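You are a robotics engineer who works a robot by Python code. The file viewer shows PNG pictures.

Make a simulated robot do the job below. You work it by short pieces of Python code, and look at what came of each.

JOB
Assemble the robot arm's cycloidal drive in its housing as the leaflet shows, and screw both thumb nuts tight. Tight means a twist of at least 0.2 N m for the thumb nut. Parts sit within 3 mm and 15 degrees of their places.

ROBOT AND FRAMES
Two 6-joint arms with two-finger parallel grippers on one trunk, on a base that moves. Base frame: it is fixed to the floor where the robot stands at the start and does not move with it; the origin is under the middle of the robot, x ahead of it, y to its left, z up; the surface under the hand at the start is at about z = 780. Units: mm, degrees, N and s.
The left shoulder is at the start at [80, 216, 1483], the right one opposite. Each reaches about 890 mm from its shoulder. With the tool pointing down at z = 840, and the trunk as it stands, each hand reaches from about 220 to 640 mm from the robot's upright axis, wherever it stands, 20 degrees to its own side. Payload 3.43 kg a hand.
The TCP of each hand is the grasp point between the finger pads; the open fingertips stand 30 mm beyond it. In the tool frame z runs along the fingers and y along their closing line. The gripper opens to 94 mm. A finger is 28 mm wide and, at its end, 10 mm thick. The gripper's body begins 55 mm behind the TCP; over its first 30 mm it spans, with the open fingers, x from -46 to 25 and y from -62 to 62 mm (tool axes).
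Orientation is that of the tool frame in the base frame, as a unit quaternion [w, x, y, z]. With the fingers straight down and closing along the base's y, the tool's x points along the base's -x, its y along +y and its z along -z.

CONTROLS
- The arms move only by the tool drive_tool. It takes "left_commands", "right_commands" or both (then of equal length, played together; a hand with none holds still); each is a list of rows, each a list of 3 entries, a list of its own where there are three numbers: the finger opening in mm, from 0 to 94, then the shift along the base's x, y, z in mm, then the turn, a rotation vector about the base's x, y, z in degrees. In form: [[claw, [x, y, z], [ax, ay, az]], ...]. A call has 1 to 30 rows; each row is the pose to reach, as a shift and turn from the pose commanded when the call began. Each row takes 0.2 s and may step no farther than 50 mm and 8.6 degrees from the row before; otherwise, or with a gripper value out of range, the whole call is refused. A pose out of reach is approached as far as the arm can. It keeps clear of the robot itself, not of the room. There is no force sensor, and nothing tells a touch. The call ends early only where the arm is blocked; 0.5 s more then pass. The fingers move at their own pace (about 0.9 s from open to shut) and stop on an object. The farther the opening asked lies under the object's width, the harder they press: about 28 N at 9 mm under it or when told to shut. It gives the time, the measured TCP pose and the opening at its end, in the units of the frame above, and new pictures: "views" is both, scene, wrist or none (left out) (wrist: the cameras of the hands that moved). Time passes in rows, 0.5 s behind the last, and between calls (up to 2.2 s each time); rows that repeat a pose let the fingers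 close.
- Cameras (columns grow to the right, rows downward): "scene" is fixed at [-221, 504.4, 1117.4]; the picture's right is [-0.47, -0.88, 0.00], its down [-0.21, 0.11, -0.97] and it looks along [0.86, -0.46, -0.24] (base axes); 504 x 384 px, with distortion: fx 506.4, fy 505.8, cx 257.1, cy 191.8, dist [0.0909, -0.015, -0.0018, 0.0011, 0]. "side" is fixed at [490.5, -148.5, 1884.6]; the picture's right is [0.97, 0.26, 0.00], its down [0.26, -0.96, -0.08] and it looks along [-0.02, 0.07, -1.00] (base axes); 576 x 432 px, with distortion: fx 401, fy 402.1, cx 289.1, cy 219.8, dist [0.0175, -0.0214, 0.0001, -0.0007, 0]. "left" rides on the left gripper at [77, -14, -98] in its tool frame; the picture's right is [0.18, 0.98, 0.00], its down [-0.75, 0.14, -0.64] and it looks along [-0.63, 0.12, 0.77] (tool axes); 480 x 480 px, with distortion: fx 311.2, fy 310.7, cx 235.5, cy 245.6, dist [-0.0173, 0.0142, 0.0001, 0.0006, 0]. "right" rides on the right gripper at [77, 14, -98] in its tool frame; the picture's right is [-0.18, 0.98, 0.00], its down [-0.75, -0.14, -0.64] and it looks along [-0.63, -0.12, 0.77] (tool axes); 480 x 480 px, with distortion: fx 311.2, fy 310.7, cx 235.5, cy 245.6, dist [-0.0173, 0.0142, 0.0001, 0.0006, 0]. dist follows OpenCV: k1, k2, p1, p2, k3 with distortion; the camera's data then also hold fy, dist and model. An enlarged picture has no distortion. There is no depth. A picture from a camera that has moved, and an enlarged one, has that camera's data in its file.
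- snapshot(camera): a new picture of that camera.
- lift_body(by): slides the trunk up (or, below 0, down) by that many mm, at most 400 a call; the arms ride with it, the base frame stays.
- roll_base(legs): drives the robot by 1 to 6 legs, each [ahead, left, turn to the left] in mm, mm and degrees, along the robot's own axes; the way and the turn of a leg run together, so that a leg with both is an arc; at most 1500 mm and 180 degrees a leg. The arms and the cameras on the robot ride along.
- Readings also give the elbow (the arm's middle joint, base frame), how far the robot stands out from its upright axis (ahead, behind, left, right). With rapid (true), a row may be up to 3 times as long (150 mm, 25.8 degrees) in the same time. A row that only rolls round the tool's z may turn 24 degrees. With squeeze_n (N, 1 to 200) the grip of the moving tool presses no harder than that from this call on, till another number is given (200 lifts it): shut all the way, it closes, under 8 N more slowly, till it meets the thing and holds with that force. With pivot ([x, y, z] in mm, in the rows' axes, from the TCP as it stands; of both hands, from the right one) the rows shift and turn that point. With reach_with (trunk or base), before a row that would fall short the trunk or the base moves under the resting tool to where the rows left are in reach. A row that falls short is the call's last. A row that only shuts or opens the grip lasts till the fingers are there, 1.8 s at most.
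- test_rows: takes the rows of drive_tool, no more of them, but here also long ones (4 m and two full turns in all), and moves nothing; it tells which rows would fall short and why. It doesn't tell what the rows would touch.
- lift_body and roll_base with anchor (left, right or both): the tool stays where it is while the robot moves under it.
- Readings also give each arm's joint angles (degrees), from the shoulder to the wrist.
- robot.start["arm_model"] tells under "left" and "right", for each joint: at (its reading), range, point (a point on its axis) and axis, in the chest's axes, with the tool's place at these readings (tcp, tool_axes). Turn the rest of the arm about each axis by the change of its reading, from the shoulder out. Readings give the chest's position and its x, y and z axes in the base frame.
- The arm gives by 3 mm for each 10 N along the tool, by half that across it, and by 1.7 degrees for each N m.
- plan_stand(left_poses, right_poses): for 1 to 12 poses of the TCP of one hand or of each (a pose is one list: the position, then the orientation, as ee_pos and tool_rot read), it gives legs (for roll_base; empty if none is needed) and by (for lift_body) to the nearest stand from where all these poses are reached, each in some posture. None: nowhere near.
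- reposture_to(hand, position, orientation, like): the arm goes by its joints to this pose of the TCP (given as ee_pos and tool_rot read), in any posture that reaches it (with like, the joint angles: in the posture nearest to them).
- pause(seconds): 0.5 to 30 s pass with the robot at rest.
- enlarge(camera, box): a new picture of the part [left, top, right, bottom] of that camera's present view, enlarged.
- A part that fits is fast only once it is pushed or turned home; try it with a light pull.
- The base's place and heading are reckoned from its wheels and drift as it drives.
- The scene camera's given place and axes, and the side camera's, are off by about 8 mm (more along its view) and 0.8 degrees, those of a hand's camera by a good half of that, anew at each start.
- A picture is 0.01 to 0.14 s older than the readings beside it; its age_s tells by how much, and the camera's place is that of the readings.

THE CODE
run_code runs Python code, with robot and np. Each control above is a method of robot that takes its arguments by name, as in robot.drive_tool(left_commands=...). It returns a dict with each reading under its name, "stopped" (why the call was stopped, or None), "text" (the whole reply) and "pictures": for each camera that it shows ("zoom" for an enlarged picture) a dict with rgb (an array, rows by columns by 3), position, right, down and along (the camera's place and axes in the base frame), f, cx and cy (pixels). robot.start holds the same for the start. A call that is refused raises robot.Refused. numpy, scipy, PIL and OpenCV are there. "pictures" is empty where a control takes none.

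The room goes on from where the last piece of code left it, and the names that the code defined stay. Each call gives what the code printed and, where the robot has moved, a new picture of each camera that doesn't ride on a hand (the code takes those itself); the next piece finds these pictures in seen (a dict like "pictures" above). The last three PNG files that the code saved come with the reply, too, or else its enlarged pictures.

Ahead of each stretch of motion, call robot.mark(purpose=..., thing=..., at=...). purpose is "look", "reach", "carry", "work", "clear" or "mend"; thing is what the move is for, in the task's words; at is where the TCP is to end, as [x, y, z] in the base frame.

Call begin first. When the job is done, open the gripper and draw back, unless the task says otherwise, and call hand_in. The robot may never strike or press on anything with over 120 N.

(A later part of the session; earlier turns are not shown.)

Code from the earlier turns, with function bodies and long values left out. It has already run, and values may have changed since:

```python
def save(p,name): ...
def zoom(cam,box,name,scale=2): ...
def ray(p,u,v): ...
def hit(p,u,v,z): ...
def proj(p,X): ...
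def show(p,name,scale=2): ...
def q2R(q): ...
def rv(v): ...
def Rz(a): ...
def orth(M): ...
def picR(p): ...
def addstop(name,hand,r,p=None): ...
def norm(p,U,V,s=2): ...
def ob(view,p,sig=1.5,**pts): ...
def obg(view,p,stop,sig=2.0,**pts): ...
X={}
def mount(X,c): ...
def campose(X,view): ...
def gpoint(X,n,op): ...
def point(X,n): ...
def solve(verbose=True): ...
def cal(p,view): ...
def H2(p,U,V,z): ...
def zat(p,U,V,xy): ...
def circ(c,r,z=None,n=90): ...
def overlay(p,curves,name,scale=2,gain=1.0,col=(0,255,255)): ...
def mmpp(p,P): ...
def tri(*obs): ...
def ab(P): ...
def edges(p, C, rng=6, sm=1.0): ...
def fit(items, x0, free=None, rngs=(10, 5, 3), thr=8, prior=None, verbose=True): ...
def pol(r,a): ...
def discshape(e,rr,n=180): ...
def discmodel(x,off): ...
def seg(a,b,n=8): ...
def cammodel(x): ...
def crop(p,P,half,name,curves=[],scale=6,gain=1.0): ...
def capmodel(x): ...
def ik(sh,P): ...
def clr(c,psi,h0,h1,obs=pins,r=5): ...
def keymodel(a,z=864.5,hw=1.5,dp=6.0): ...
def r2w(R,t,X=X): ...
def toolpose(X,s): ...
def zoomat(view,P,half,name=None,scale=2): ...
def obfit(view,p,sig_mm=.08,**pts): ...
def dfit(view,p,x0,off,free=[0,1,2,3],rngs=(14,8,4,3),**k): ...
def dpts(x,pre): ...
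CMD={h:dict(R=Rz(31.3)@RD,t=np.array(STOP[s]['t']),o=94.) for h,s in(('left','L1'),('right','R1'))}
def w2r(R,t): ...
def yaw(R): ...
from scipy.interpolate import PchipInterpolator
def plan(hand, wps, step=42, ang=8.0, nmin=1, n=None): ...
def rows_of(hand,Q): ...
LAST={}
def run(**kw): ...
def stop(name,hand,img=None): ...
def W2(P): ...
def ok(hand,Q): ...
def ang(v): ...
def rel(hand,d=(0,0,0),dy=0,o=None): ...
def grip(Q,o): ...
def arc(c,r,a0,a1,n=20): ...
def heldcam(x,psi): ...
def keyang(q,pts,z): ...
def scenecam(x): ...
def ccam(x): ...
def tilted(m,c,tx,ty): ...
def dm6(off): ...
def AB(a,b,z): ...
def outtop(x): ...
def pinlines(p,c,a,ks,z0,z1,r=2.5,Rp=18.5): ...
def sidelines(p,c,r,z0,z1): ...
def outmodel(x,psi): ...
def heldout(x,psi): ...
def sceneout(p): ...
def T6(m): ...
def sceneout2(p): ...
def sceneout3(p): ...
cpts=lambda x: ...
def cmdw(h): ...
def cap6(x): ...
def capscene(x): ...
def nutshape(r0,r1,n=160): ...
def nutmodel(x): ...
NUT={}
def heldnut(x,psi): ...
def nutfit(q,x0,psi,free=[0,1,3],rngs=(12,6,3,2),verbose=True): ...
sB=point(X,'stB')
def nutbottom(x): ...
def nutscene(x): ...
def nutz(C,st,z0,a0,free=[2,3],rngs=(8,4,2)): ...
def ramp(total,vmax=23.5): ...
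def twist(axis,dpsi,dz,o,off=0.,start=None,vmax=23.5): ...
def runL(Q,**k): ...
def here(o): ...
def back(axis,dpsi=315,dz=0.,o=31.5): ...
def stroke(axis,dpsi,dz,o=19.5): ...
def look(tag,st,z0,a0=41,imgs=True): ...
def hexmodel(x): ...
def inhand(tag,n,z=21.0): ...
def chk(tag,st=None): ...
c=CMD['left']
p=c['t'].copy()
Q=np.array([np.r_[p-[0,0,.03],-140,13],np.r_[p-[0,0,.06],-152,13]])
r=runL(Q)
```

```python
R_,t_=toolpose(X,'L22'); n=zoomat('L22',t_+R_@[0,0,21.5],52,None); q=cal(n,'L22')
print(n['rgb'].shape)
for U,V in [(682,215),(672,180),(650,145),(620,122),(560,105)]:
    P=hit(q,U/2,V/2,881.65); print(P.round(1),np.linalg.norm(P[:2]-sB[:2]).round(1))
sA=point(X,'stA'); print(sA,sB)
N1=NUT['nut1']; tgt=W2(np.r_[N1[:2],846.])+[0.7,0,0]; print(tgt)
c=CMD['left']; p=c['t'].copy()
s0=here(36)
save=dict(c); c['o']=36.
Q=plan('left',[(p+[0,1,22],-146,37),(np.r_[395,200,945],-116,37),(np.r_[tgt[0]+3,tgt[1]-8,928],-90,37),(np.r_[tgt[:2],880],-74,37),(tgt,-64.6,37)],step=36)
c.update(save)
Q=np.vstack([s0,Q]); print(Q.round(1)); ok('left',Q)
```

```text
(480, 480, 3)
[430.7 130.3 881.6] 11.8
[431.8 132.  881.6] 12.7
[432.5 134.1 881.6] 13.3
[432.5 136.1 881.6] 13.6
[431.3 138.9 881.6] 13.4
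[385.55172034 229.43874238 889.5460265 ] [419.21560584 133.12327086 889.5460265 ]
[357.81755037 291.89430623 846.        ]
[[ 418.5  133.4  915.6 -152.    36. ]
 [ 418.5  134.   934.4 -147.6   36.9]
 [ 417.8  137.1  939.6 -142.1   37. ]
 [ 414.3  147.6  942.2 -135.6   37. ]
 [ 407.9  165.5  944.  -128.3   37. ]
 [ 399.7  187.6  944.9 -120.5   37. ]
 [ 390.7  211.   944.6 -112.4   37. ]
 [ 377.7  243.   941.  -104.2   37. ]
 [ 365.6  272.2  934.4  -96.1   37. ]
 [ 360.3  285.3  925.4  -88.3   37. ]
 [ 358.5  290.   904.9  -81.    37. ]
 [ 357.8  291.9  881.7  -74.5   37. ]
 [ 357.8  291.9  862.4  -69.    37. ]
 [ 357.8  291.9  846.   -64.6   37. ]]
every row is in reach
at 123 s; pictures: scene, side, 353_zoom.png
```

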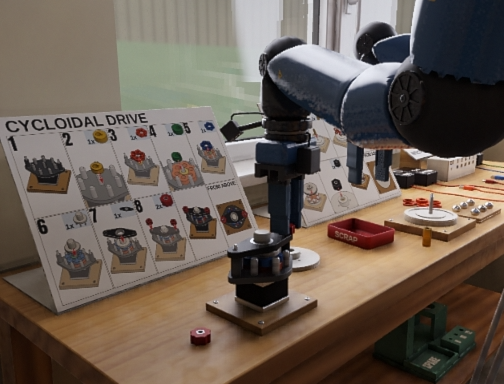

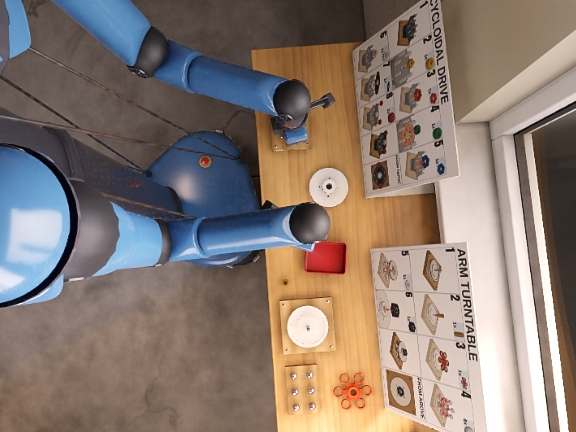

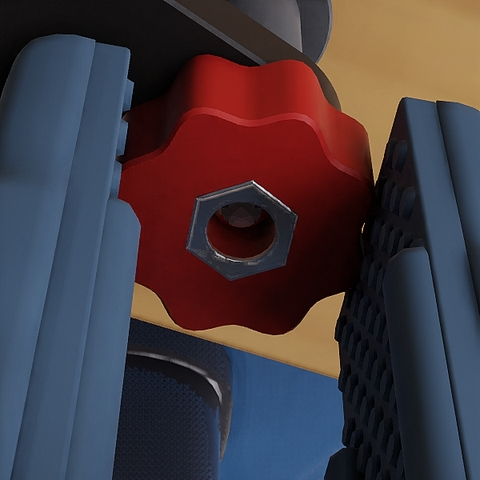

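```python
robot.mark(purpose='clear',thing='thumb nut',at=[418.5,133.45,915.6])
r=runL(Q[:1])
robot.mark(purpose='reach',thing='second thumb nut',at=[357.8,291.9,812.8])
r=runL(Q[1:])
stop('L23','left'); R_,t_=toolpose(X,'L23'); print(t_,yaw(R_))
n=zoomat('L23',N1[:3],40,'a2.png'); q=cal(n,'L23')
x=nutfit(q,N1[:4],yaw(R_),rngs=(8,4,3,2)); print(x, 'in tool',R_.T@(x[:3]-t_), 'world off',x[:3]-t_)
s=robot.snapshot(camera='scene')
C=zoomat('scene',np.array([372,260,860.]),110,'a3.png')
```

```text
left n 1 t 124.2 cmd [ 418.5   133.45  915.57 -152.     36.  ] err [-1.3 -0.1 -1.8] [-0.08 -0.14 -0.09] open 35.6 J [-37.2, 6.8, 0.0, 94.8, 0.0, -101.5, -146.2] trunk 1447.5
left n 13 t 127.2 cmd [357.82 291.89 846.   -64.6   37.  ] err [-0.8  0.  -0.2] [0.03 0.26 0.27] open 36.8 J [-12.1, 0.4, 0.0, 90.1, 0.0, -90.7, -83.5] trunk 1447.6
L23 cam-vs-reading [-0.27 -0.89 -1.18] [-0.15 -0.11 -0.05]
[358.37017523 291.19219824 845.2109214 ] -64.33712914309409
fit [358.   291.81 791.1    2.6   12.38   0.86   3.2 ] n 75 med 0.43 inl 0.85
[357.9985258  291.81281342 791.09703164   2.6039578   12.38         0.86         3.2       ] in tool [ 0.68097458  0.12309219 54.11430008] world off [ -0.37164943   0.62061519 -54.11388976]
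at 127 s; pictures: scene, side, a2.png, a3.png
```

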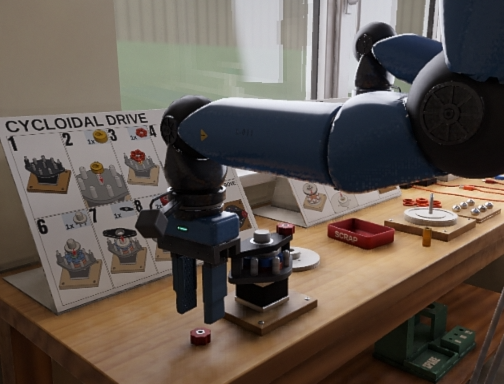

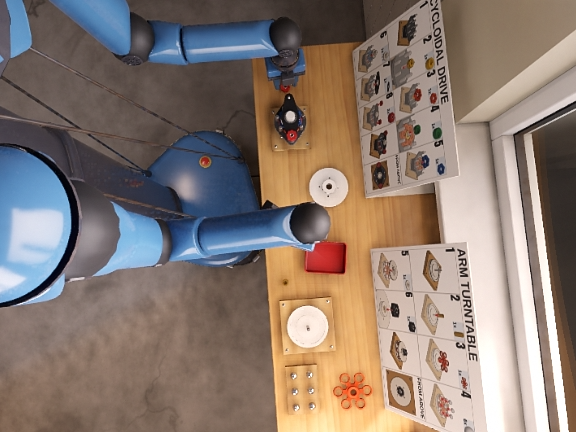

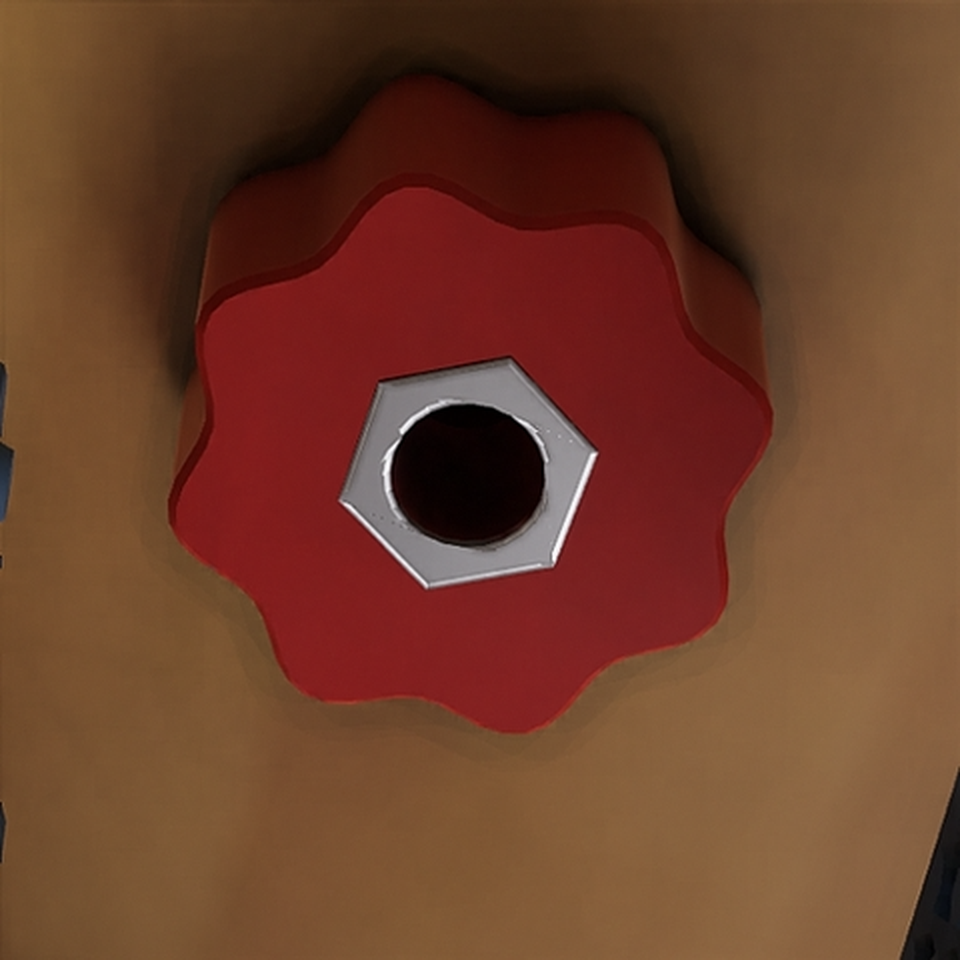

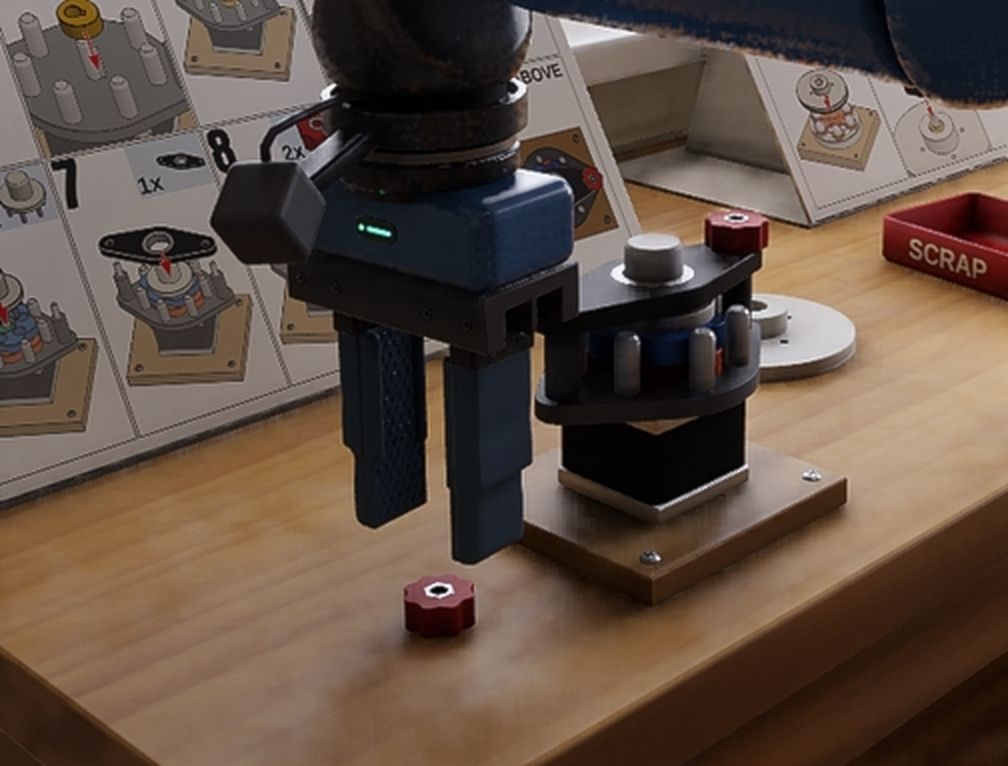

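```python
Q=grip(plan('left',[rel('left',(-0.25,0.45,-33.0),-0.4)],n=4),16)
print(Q.round(1))
r=runL(Q)
x,y=chk('L24')
C=zoomat('scene',np.array([372,260,850.]),90,'a3.png')
```

```text
[[357.8 292.  839.1 -64.7  37. ]
 [357.7 292.1 829.5 -64.8  37. ]
 [357.6 292.3 819.9 -64.9  37. ]
 [357.6 292.3 813.  -65.   37. ]
 [357.6 292.3 813.  -65.   16. ]]
left n 5 t 129.1 cmd [357.57 292.34 813.   -65.    16.  ] err [-1.   0.2 -0.1] [ 0.25 -0.03  0.07] open 24.0 J [-12.1, 1.0, 0.0, 83.5, -0.3, -84.5, -84.0] trunk 1447.6
L24 cam-vs-reading [-0.83 -1.23 -0.04] [ 0.    0.1  -0.05]
L24 centre [ 0.4  -0.04 21.  ] hex vs tool 52.67 lobes vs tool 3.06 tool yaw -64.95
at 129 s; pictures: scene, side, a2.png, a3.png
```

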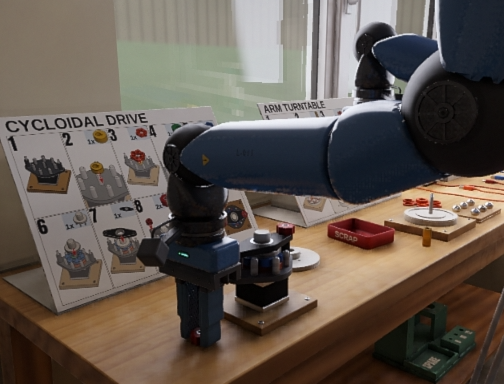

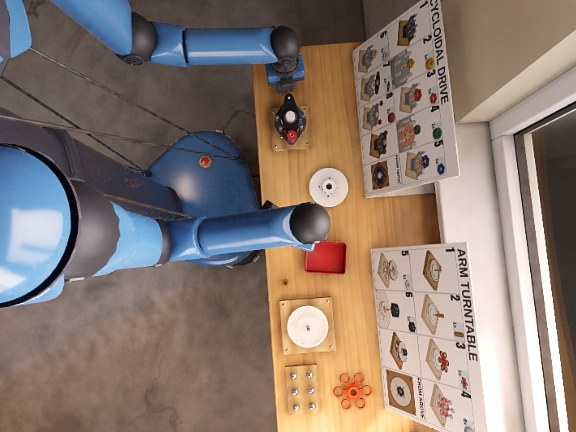

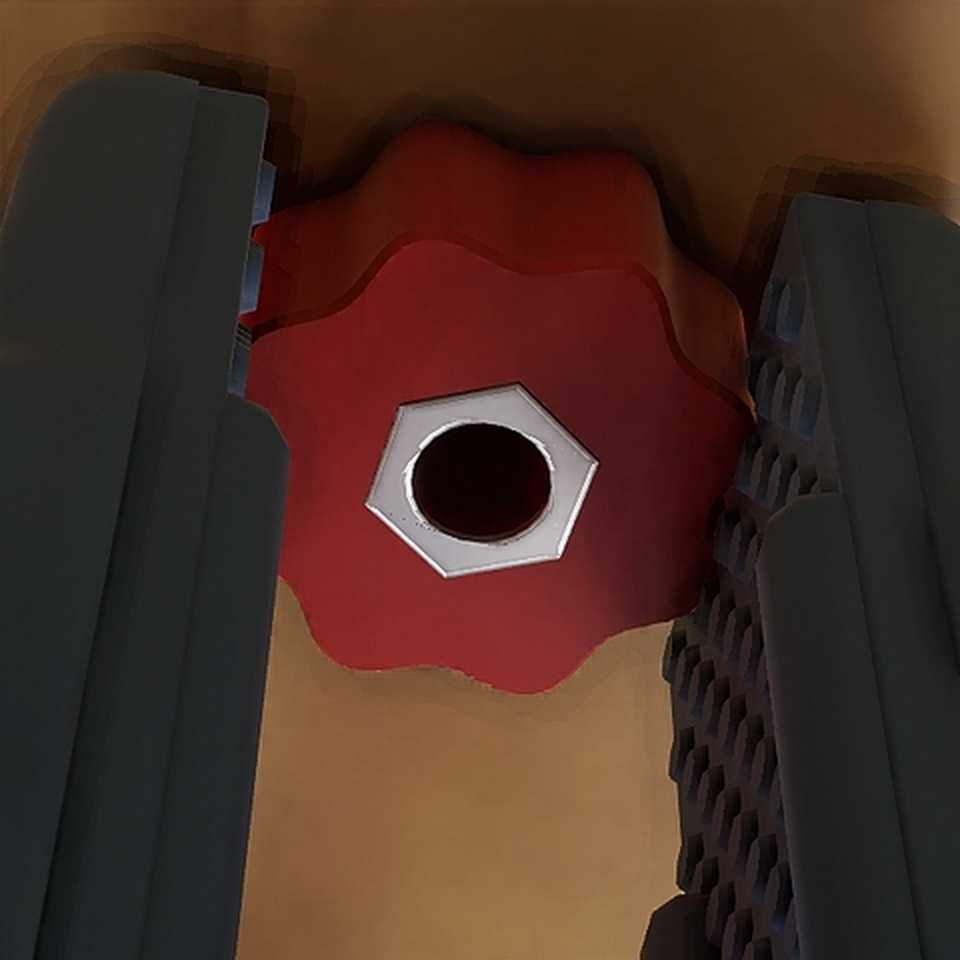

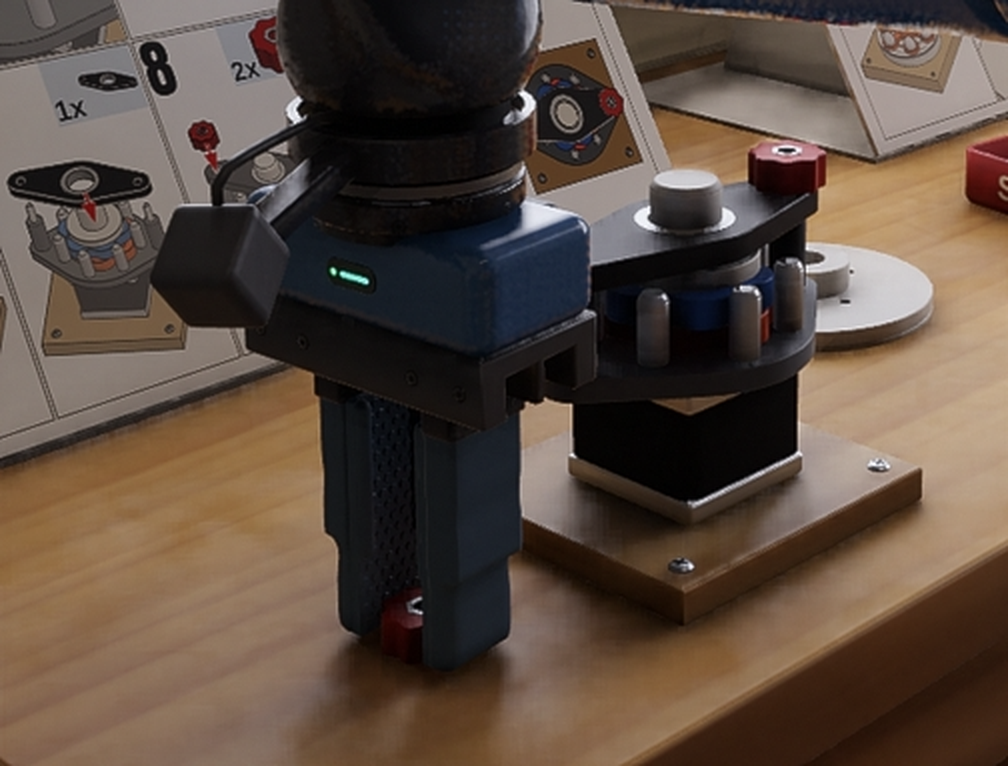

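```python
print(toolpose(X,'L24')[1]-CMD['left']['t'])
c=CMD['left']; p0=c['t'].copy(); p1=np.array([384.6,230.2,927.])
dy=np.r_[1,4,7,[8.45]*24,7,5,2.5]; ys=c['yaw']+np.cumsum(dy); k=np.arange(1,31)
fz=PchipInterpolator([0,1,3,8,14,19,25,30],[813,819,843,886,922,935,935,927]); fu=PchipInterpolator([0,6,13,20,27,30],[0,0,.14,.6,.99,1])
Q=np.array([np.r_[p0[:2]+(p1-p0)[:2]*fu(i),fz(i),y_,16] for i,y_ in zip(k,ys)]); print(Q.round(1))
ok('left',Q)
robot.mark(purpose='carry',thing='second thumb nut',at=[384.6,230.2,920.3])
r=runL(Q)
x,y=chk('L25'); R_,t_=toolpose(X,'L25'); print('tool',t_,'nut',x[:3],'stud',sA,'off',sA[:2]-x[:2])
C=zoomat('scene',sA+[0,0,5],32,'a3.png')
```

```text
[ 0.1238247  -0.72105    -0.12143039]
[[357.6 292.3 819.  -64.   16. ]
 [357.6 292.3 830.4 -60.   16. ]
 [357.6 292.3 843.  -53.   16. ]
 [357.6 292.3 852.9 -44.6  16. ]
 [357.6 292.3 862.1 -36.1  16. ]
 [357.6 292.3 870.7 -27.7  16. ]
 [357.7 292.1 878.6 -19.2  16. ]
 [358.  291.4 886.  -10.8  16. ]
 [358.4 290.3 893.1  -2.3  16. ]
 [359.1 288.9 900.1   6.2  16. ]
 [359.8 287.3 906.6  14.6  16. ]
 [360.5 285.5 912.6  23.1  16. ]
 [361.4 283.6 917.8  31.5  16. ]
 [362.5 281.1 922.   40.   16. ]
 [364.  277.6 925.6  48.4  16. ]
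 [365.9 273.3 929.2  56.9  16. ]
 [367.9 268.6 932.1  65.3  16. ]
 [370.  263.8 934.2  73.8  16. ]
 [372.  259.2 935.   82.2  16. ]
 [373.8 255.1 935.   90.6  16. ]
 [375.6 251.  935.   99.1  16. ]
 [377.5 246.6 935.  107.5  16. ]
 [379.4 242.1 935.  116.   16. ]
 [381.2 237.9 935.  124.4  16. ]
 [382.7 234.5 935.  132.9  16. ]
 [383.8 232.  934.5 141.3  16. ]
 [384.3 230.8 933.3 149.8  16. ]
 [384.5 230.5 931.5 156.8  16. ]
 [384.6 230.3 929.3 161.8  16. ]
 [384.6 230.2 927.  164.3  16. ]]
every row is in reach
left n 30 t 135.4 cmd [384.6 230.2 927.  164.3  16. ] err [-0.5  0.2  0.4] [-0.1   0.13 -0.28] open 24.0 J [-22.5, 2.3, 0.0, 102.6, 0.1, -105.0, 155.4] trunk 1447.5
L25 cam-vs-reading [-1.49 -0.62 -1.37] [-0.04  0.05  0.01]
L25 centre [ 0.49 -0.06 21.  ] hex vs tool 52.61 lobes vs tool 0.9 tool yaw 164.03
tool [384.87587793 229.83245526 926.71363326] nut [385.30819449 229.70904268 905.71363326] stud [385.55172034 229.43874238 889.5460265 ] off [ 0.24352585 -0.2703003 ]
at 135 s; pictures: scene, side, a2.png, a3.png
```

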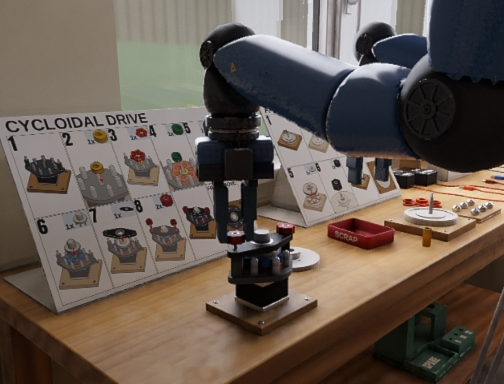

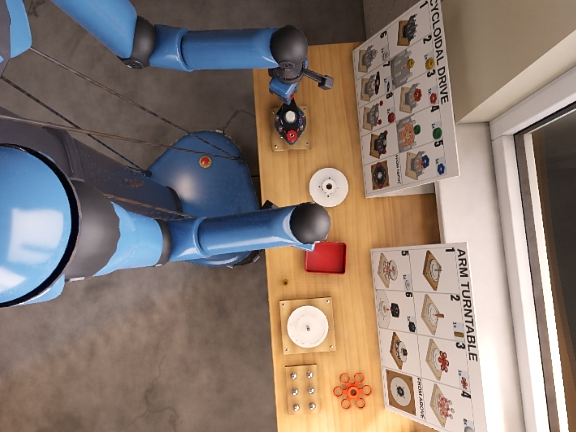

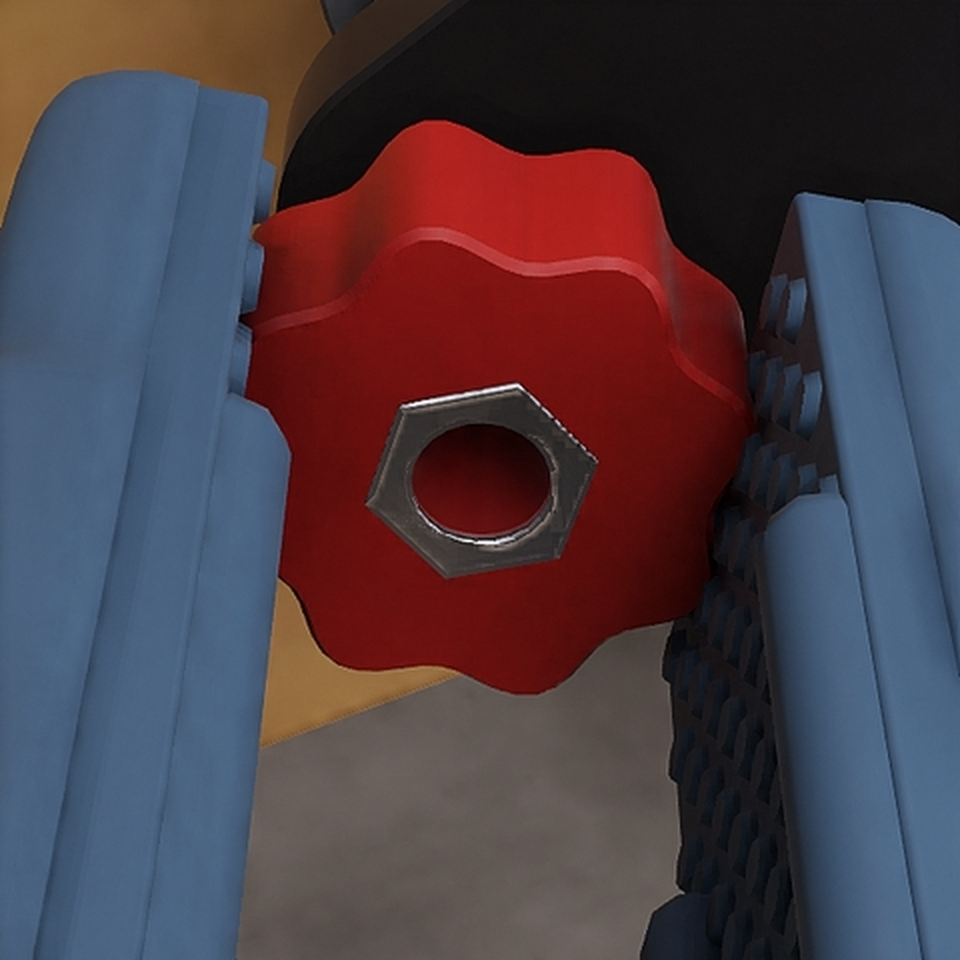

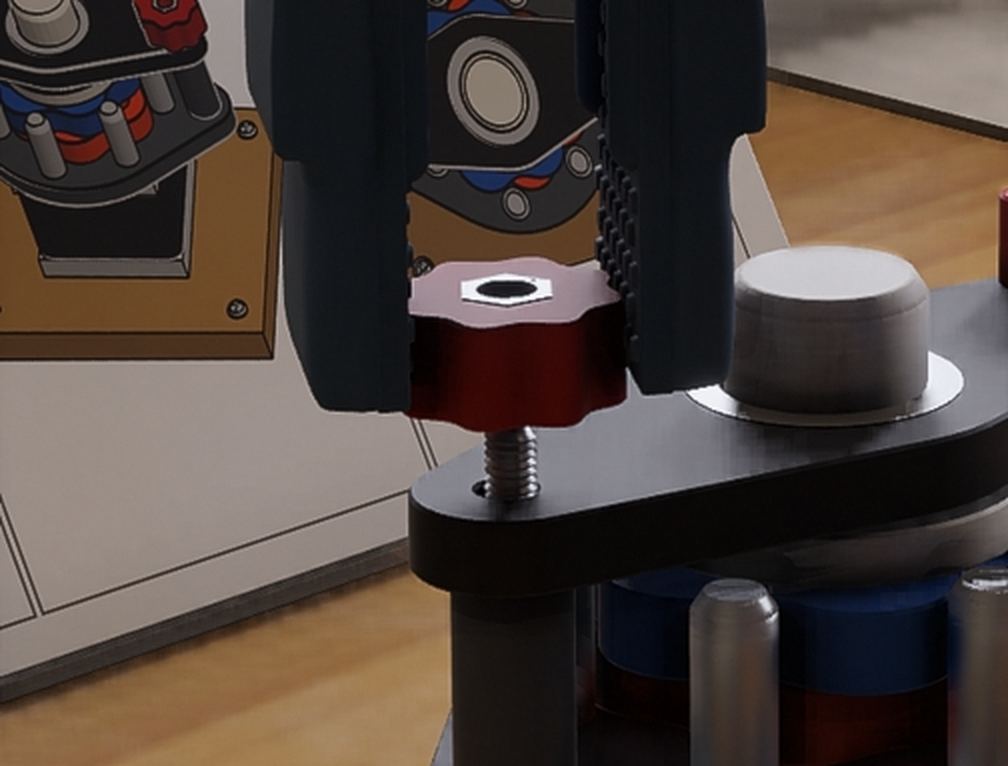

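```python
q=cal(C,'scene')
def nutA(y):
    hexp=np.array([np.array(y[:3])+pol(5.8,y[3]+60*k) for k in range(7)])
    pts=np.vstack([np.linspace(hexp[k],hexp[k+1],8) for k in range(6)])
    return [pts,circ(np.array(y[:3]),3.2,n=30)]
xa=fit([(q,nutA)],np.r_[x[:3],x[3]],free=[1,2],rngs=(6,3,2),thr=8); print(xa,'gap',xa[2]-12.4-881.65)
x2=nutz(C,np.r_[x[:2],0],905.7,(164-112.5)%45,rngs=(4,2,2)); print(x2,'gap',x2[2]-12.4-881.65)
overlay(q,nutA(xa)+nutscene(x2)+[circ(sA,3.0,n=30),circ(np.r_[sA[:2],881.65],3.0,n=30)],'a3.png') if 'overlay' in globals() else None
```

```text
fit [385.31 229.74 905.24  36.64] n 73 med 0.24 inl 1.0
[385.30819449 229.74376215 905.24379962  36.63995484] gap 11.193799623212044
fit [385.31 229.71 905.28   6.11] n 156 med 0.48 inl 0.94
[385.30819449 229.70904268 905.27931415   6.11357939] gap 11.22931414596485
at 135 s; pictures: a3.png
```

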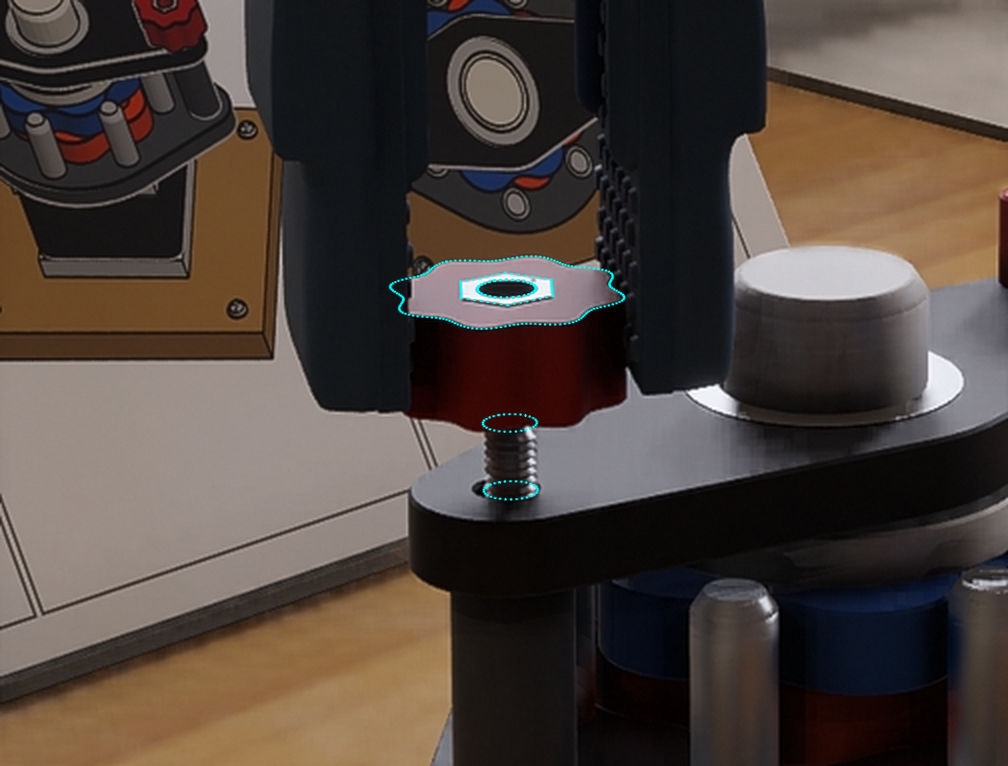

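```python
Q=plan('left',[rel('left',(0.15,-0.2,-7.6),0.7)],n=3)
r=runL(Q)
x,y=chk('L26'); R_,t_=toolpose(X,'L26'); print('tool',t_,'nut',x[:3],'off',sA[:2]-x[:2])
C=zoomat('scene',sA+[0,0,5],32,'a3.png')
x2=nutz(C,sA,897.8,(165-112.5)%45,rngs=(4,2,2)); print(x2,'gap',x2[2]-12.4-881.65)
```

```text
left n 3 t 136.2 cmd [384.75 230.   919.4  165.    16.  ] err [-0.9  1.   0.4] [-0.21  0.14 -0.06] open 24.0 J [-22.5, 2.2, 0.0, 101.4, 0.1, -103.6, 156.2] trunk 1447.6
L26 cam-vs-reading [-0.93 -0.8   0.38] [ 0.03  0.   -0.11]
L26 centre [ 0.53 -0.05 21.  ] hex vs tool 52.6 lobes vs tool 0.15 tool yaw 164.9
tool [384.85371409 230.34033558 919.99149635] nut [385.32526158 230.18253148 898.99149635] off [ 0.22645875 -0.7437891 ]
fit [385.55 229.44 897.98   7.14] n 127 med 0.27 inl 0.93
[385.55172034 229.43874238 897.98217564   7.13693616] gap 3.932175636570946
at 136 s; pictures: scene, side, a2.png, a3.png
```

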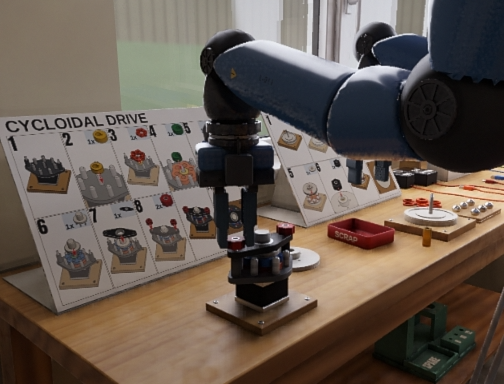

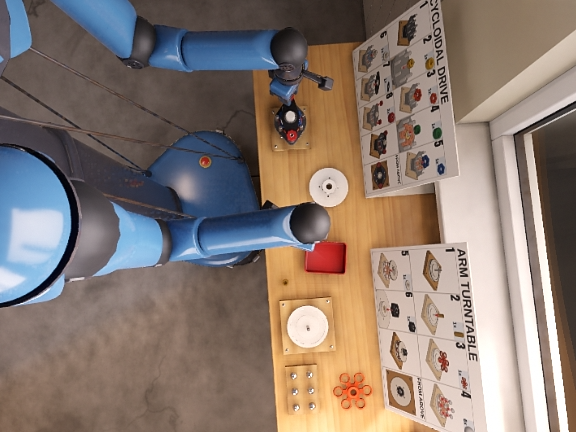

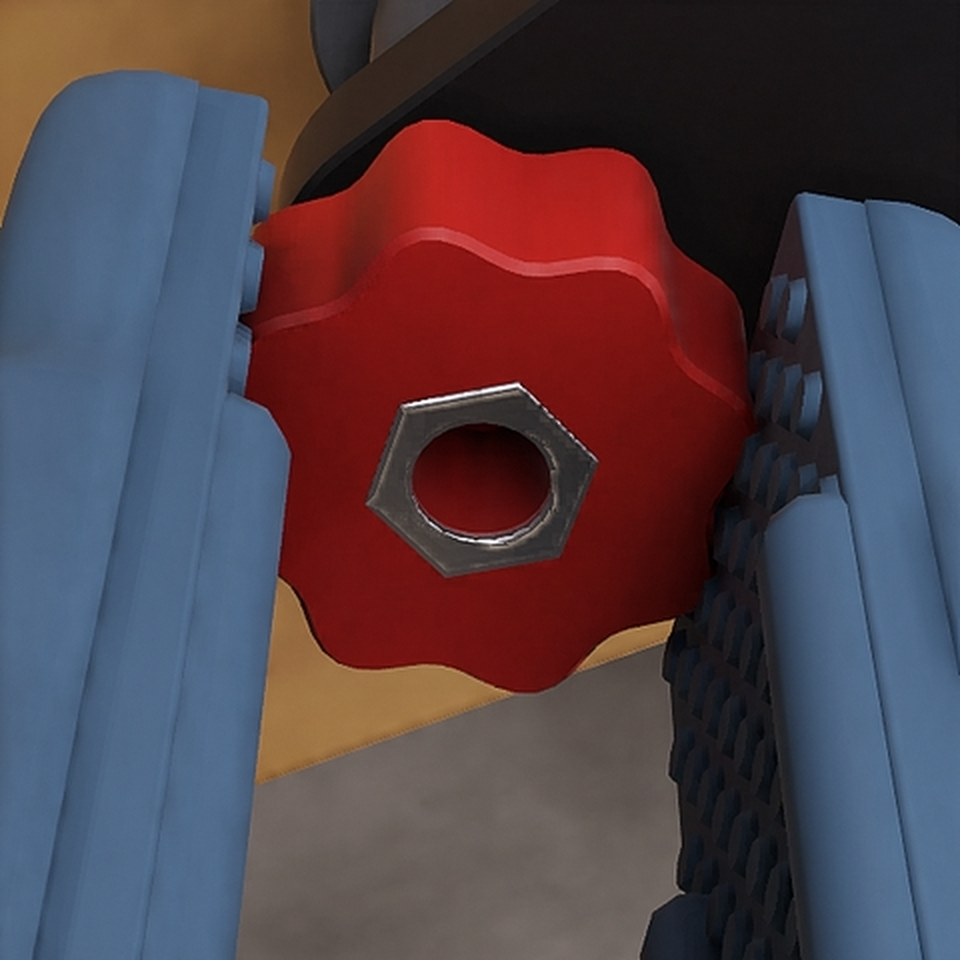

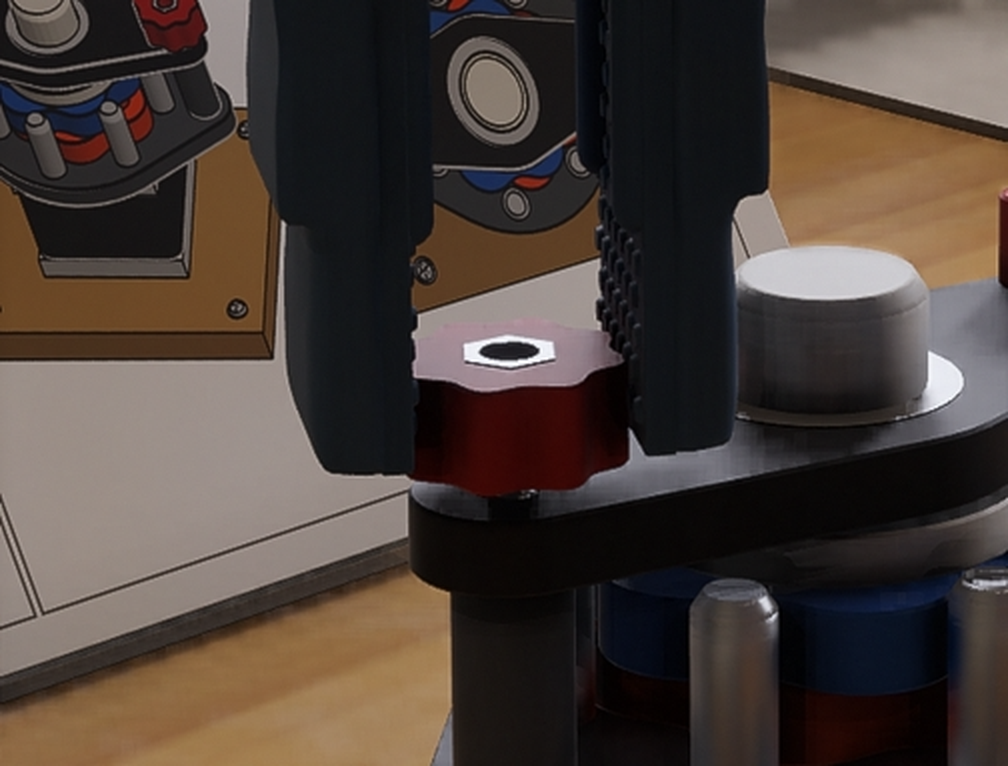

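```python
axA=np.array([385.15,229.85])
robot.mark(purpose='work',thing='second thumb nut',at=[385.15,229.85,915.2])
Q=twist(axA,-315,-1.4,16,off=0.45); print(Q[[0,-1]].round(2))
r=runL(Q)
x,y=chk('L27'); R_,t_=toolpose(X,'L27'); print('tool',t_,'nut',x[:3],'off',sA[:2]-x[:2])
C=zoomat('scene',sA+[0,0,5],32,'a3.png')
x2=nutz(C,sA,897.0,(-150-112.5)%45,rngs=(4,2,2)); print(x2,'gap',x2[2]-12.4-881.65)
```

```text
[[ 384.75  230.06  919.35  152.71   16.  ]
 [ 384.76  229.62  918.   -150.     16.  ]]
left n 15 t 139.6 cmd [ 384.76  229.62  918.   -150.     16.  ] err [-1.4 -0.8  0.4] [0.22 0.06 0.27] open 24.0 J [-22.6, 2.1, 0.0, 101.3, -0.1, -103.4, -158.4] trunk 1447.5
L27 cam-vs-reading [-1.77  1.08  1.71] [-0.11 -0.05 -0.03]
L27 centre [ 0.48 -0.09 21.  ] hex vs tool 52.32 lobes vs tool -0.21 tool yaw -149.73
tool [384.03611655 229.08233921 919.2553277 ] nut [384.39155931 229.46415985 898.2553277 ] off [ 1.16016102 -0.02541747]
fit [385.55 229.44 897.15   6.48] n 43 med 0.32 inl 0.91
[385.55172034 229.43874238 897.15098648   6.47811323] gap 3.100986481658765
at 140 s; pictures: scene, side, a2.png, a3.png
```

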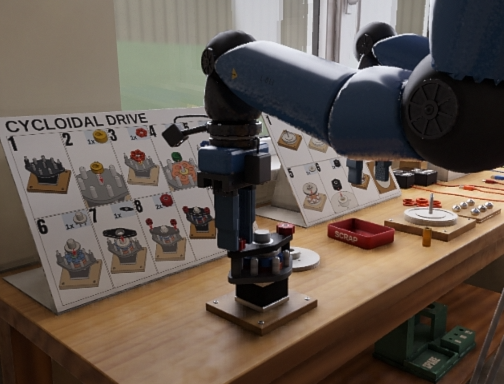

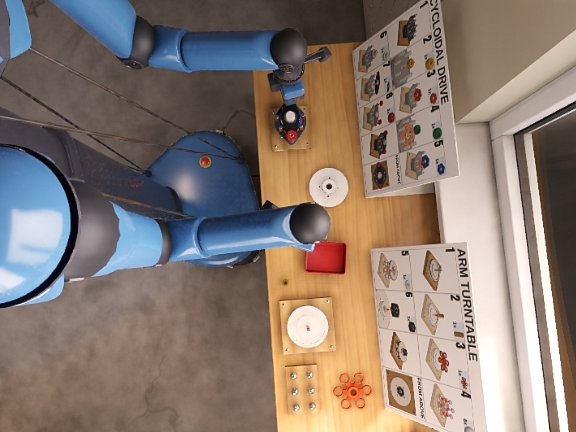

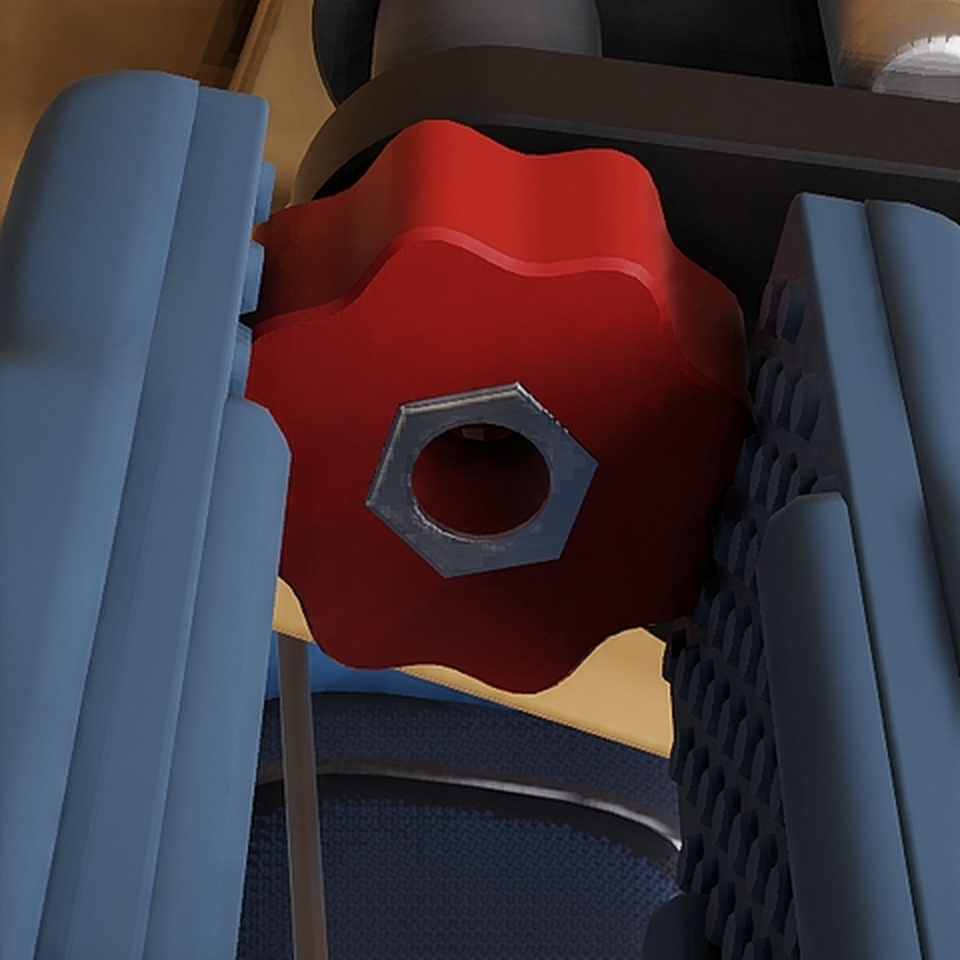

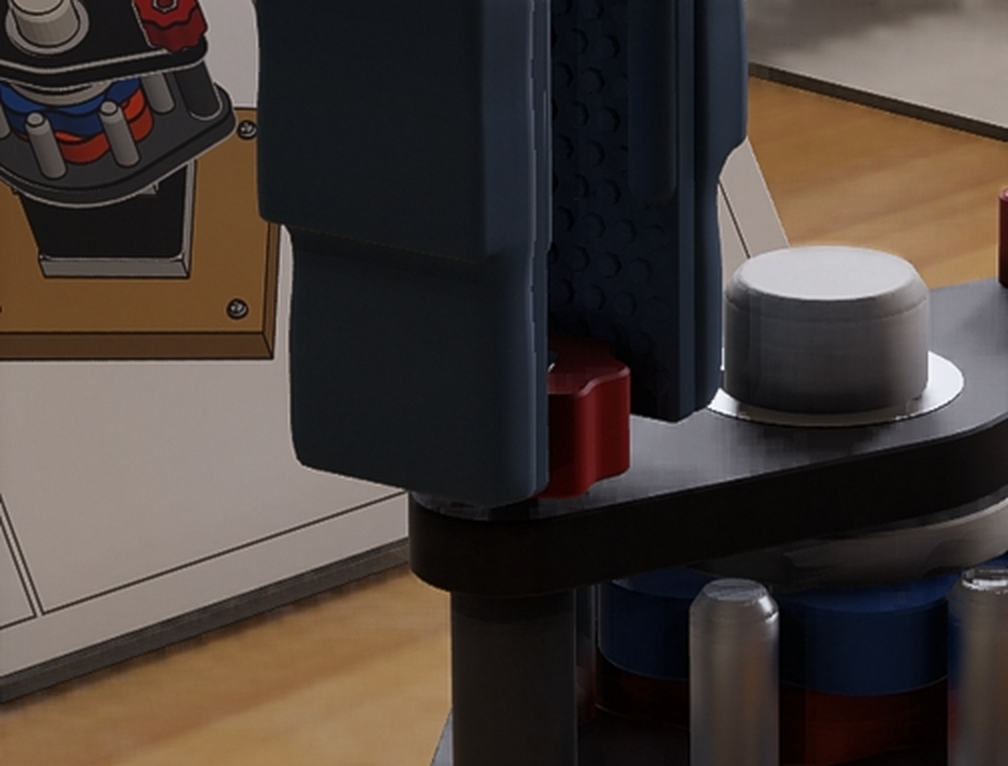

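```python
axA=np.array([384.95,229.8])
r=runL(back(axA,315,0.3))
C=zoomat('scene',sA+[0,0,5],32,'a1.png'); x2=nutz(C,sA,897.1,6.5,rngs=(4,2,2)); print('gap',x2[2]-12.4-881.65)
r=runL(stroke(axA,-315,-0.9))
x,y=chk('L28')
C=zoomat('scene',sA+[0,0,5],32,'a3.png')
x2=nutz(C,sA,896.25,7,rngs=(4,2,2)); print(x2,'gap',x2[2]-12.4-881.65)
```

```text
left n 16 t 143.7 cmd [384.95 229.8  918.3  165.    31.5 ] err [-0.2  0.  -1.4] [-0.13 -0.1   0.3 ] open 31.6 J [-22.6, 2.1, 0.0, 101.2, 0.1, -103.3, 156.6] trunk 1447.5
fit [385.55 229.44 897.05   6.94] n 141 med 0.25 inl 0.96
gap 3.002781863088785
left n 16 t 147.7 cmd [ 384.95  229.8   917.4  -150.     19.5 ] err [-0.1 -0.5 -0.6] [-0.08 -0.14  0.02] open 24.4 J [-22.6, 2.0, 0.0, 101.2, 0.0, -103.0, -158.7] trunk 1447.2
L28 cam-vs-reading [-1.78  0.25  0.04] [ 0.01  0.03 -0.15]
L28 centre [-0.57  0.03 21.  ] hex vs tool 37.48 lobes vs tool -1.75 tool yaw -150.04
fit [385.55 229.44 896.33   6.16] n 36 med 0.25 inl 0.97
[385.55172034 229.43874238 896.33310314   6.16361438] gap 2.283103139467471
at 148 s; pictures: scene, side, a1.png, a2.png, a3.png
```

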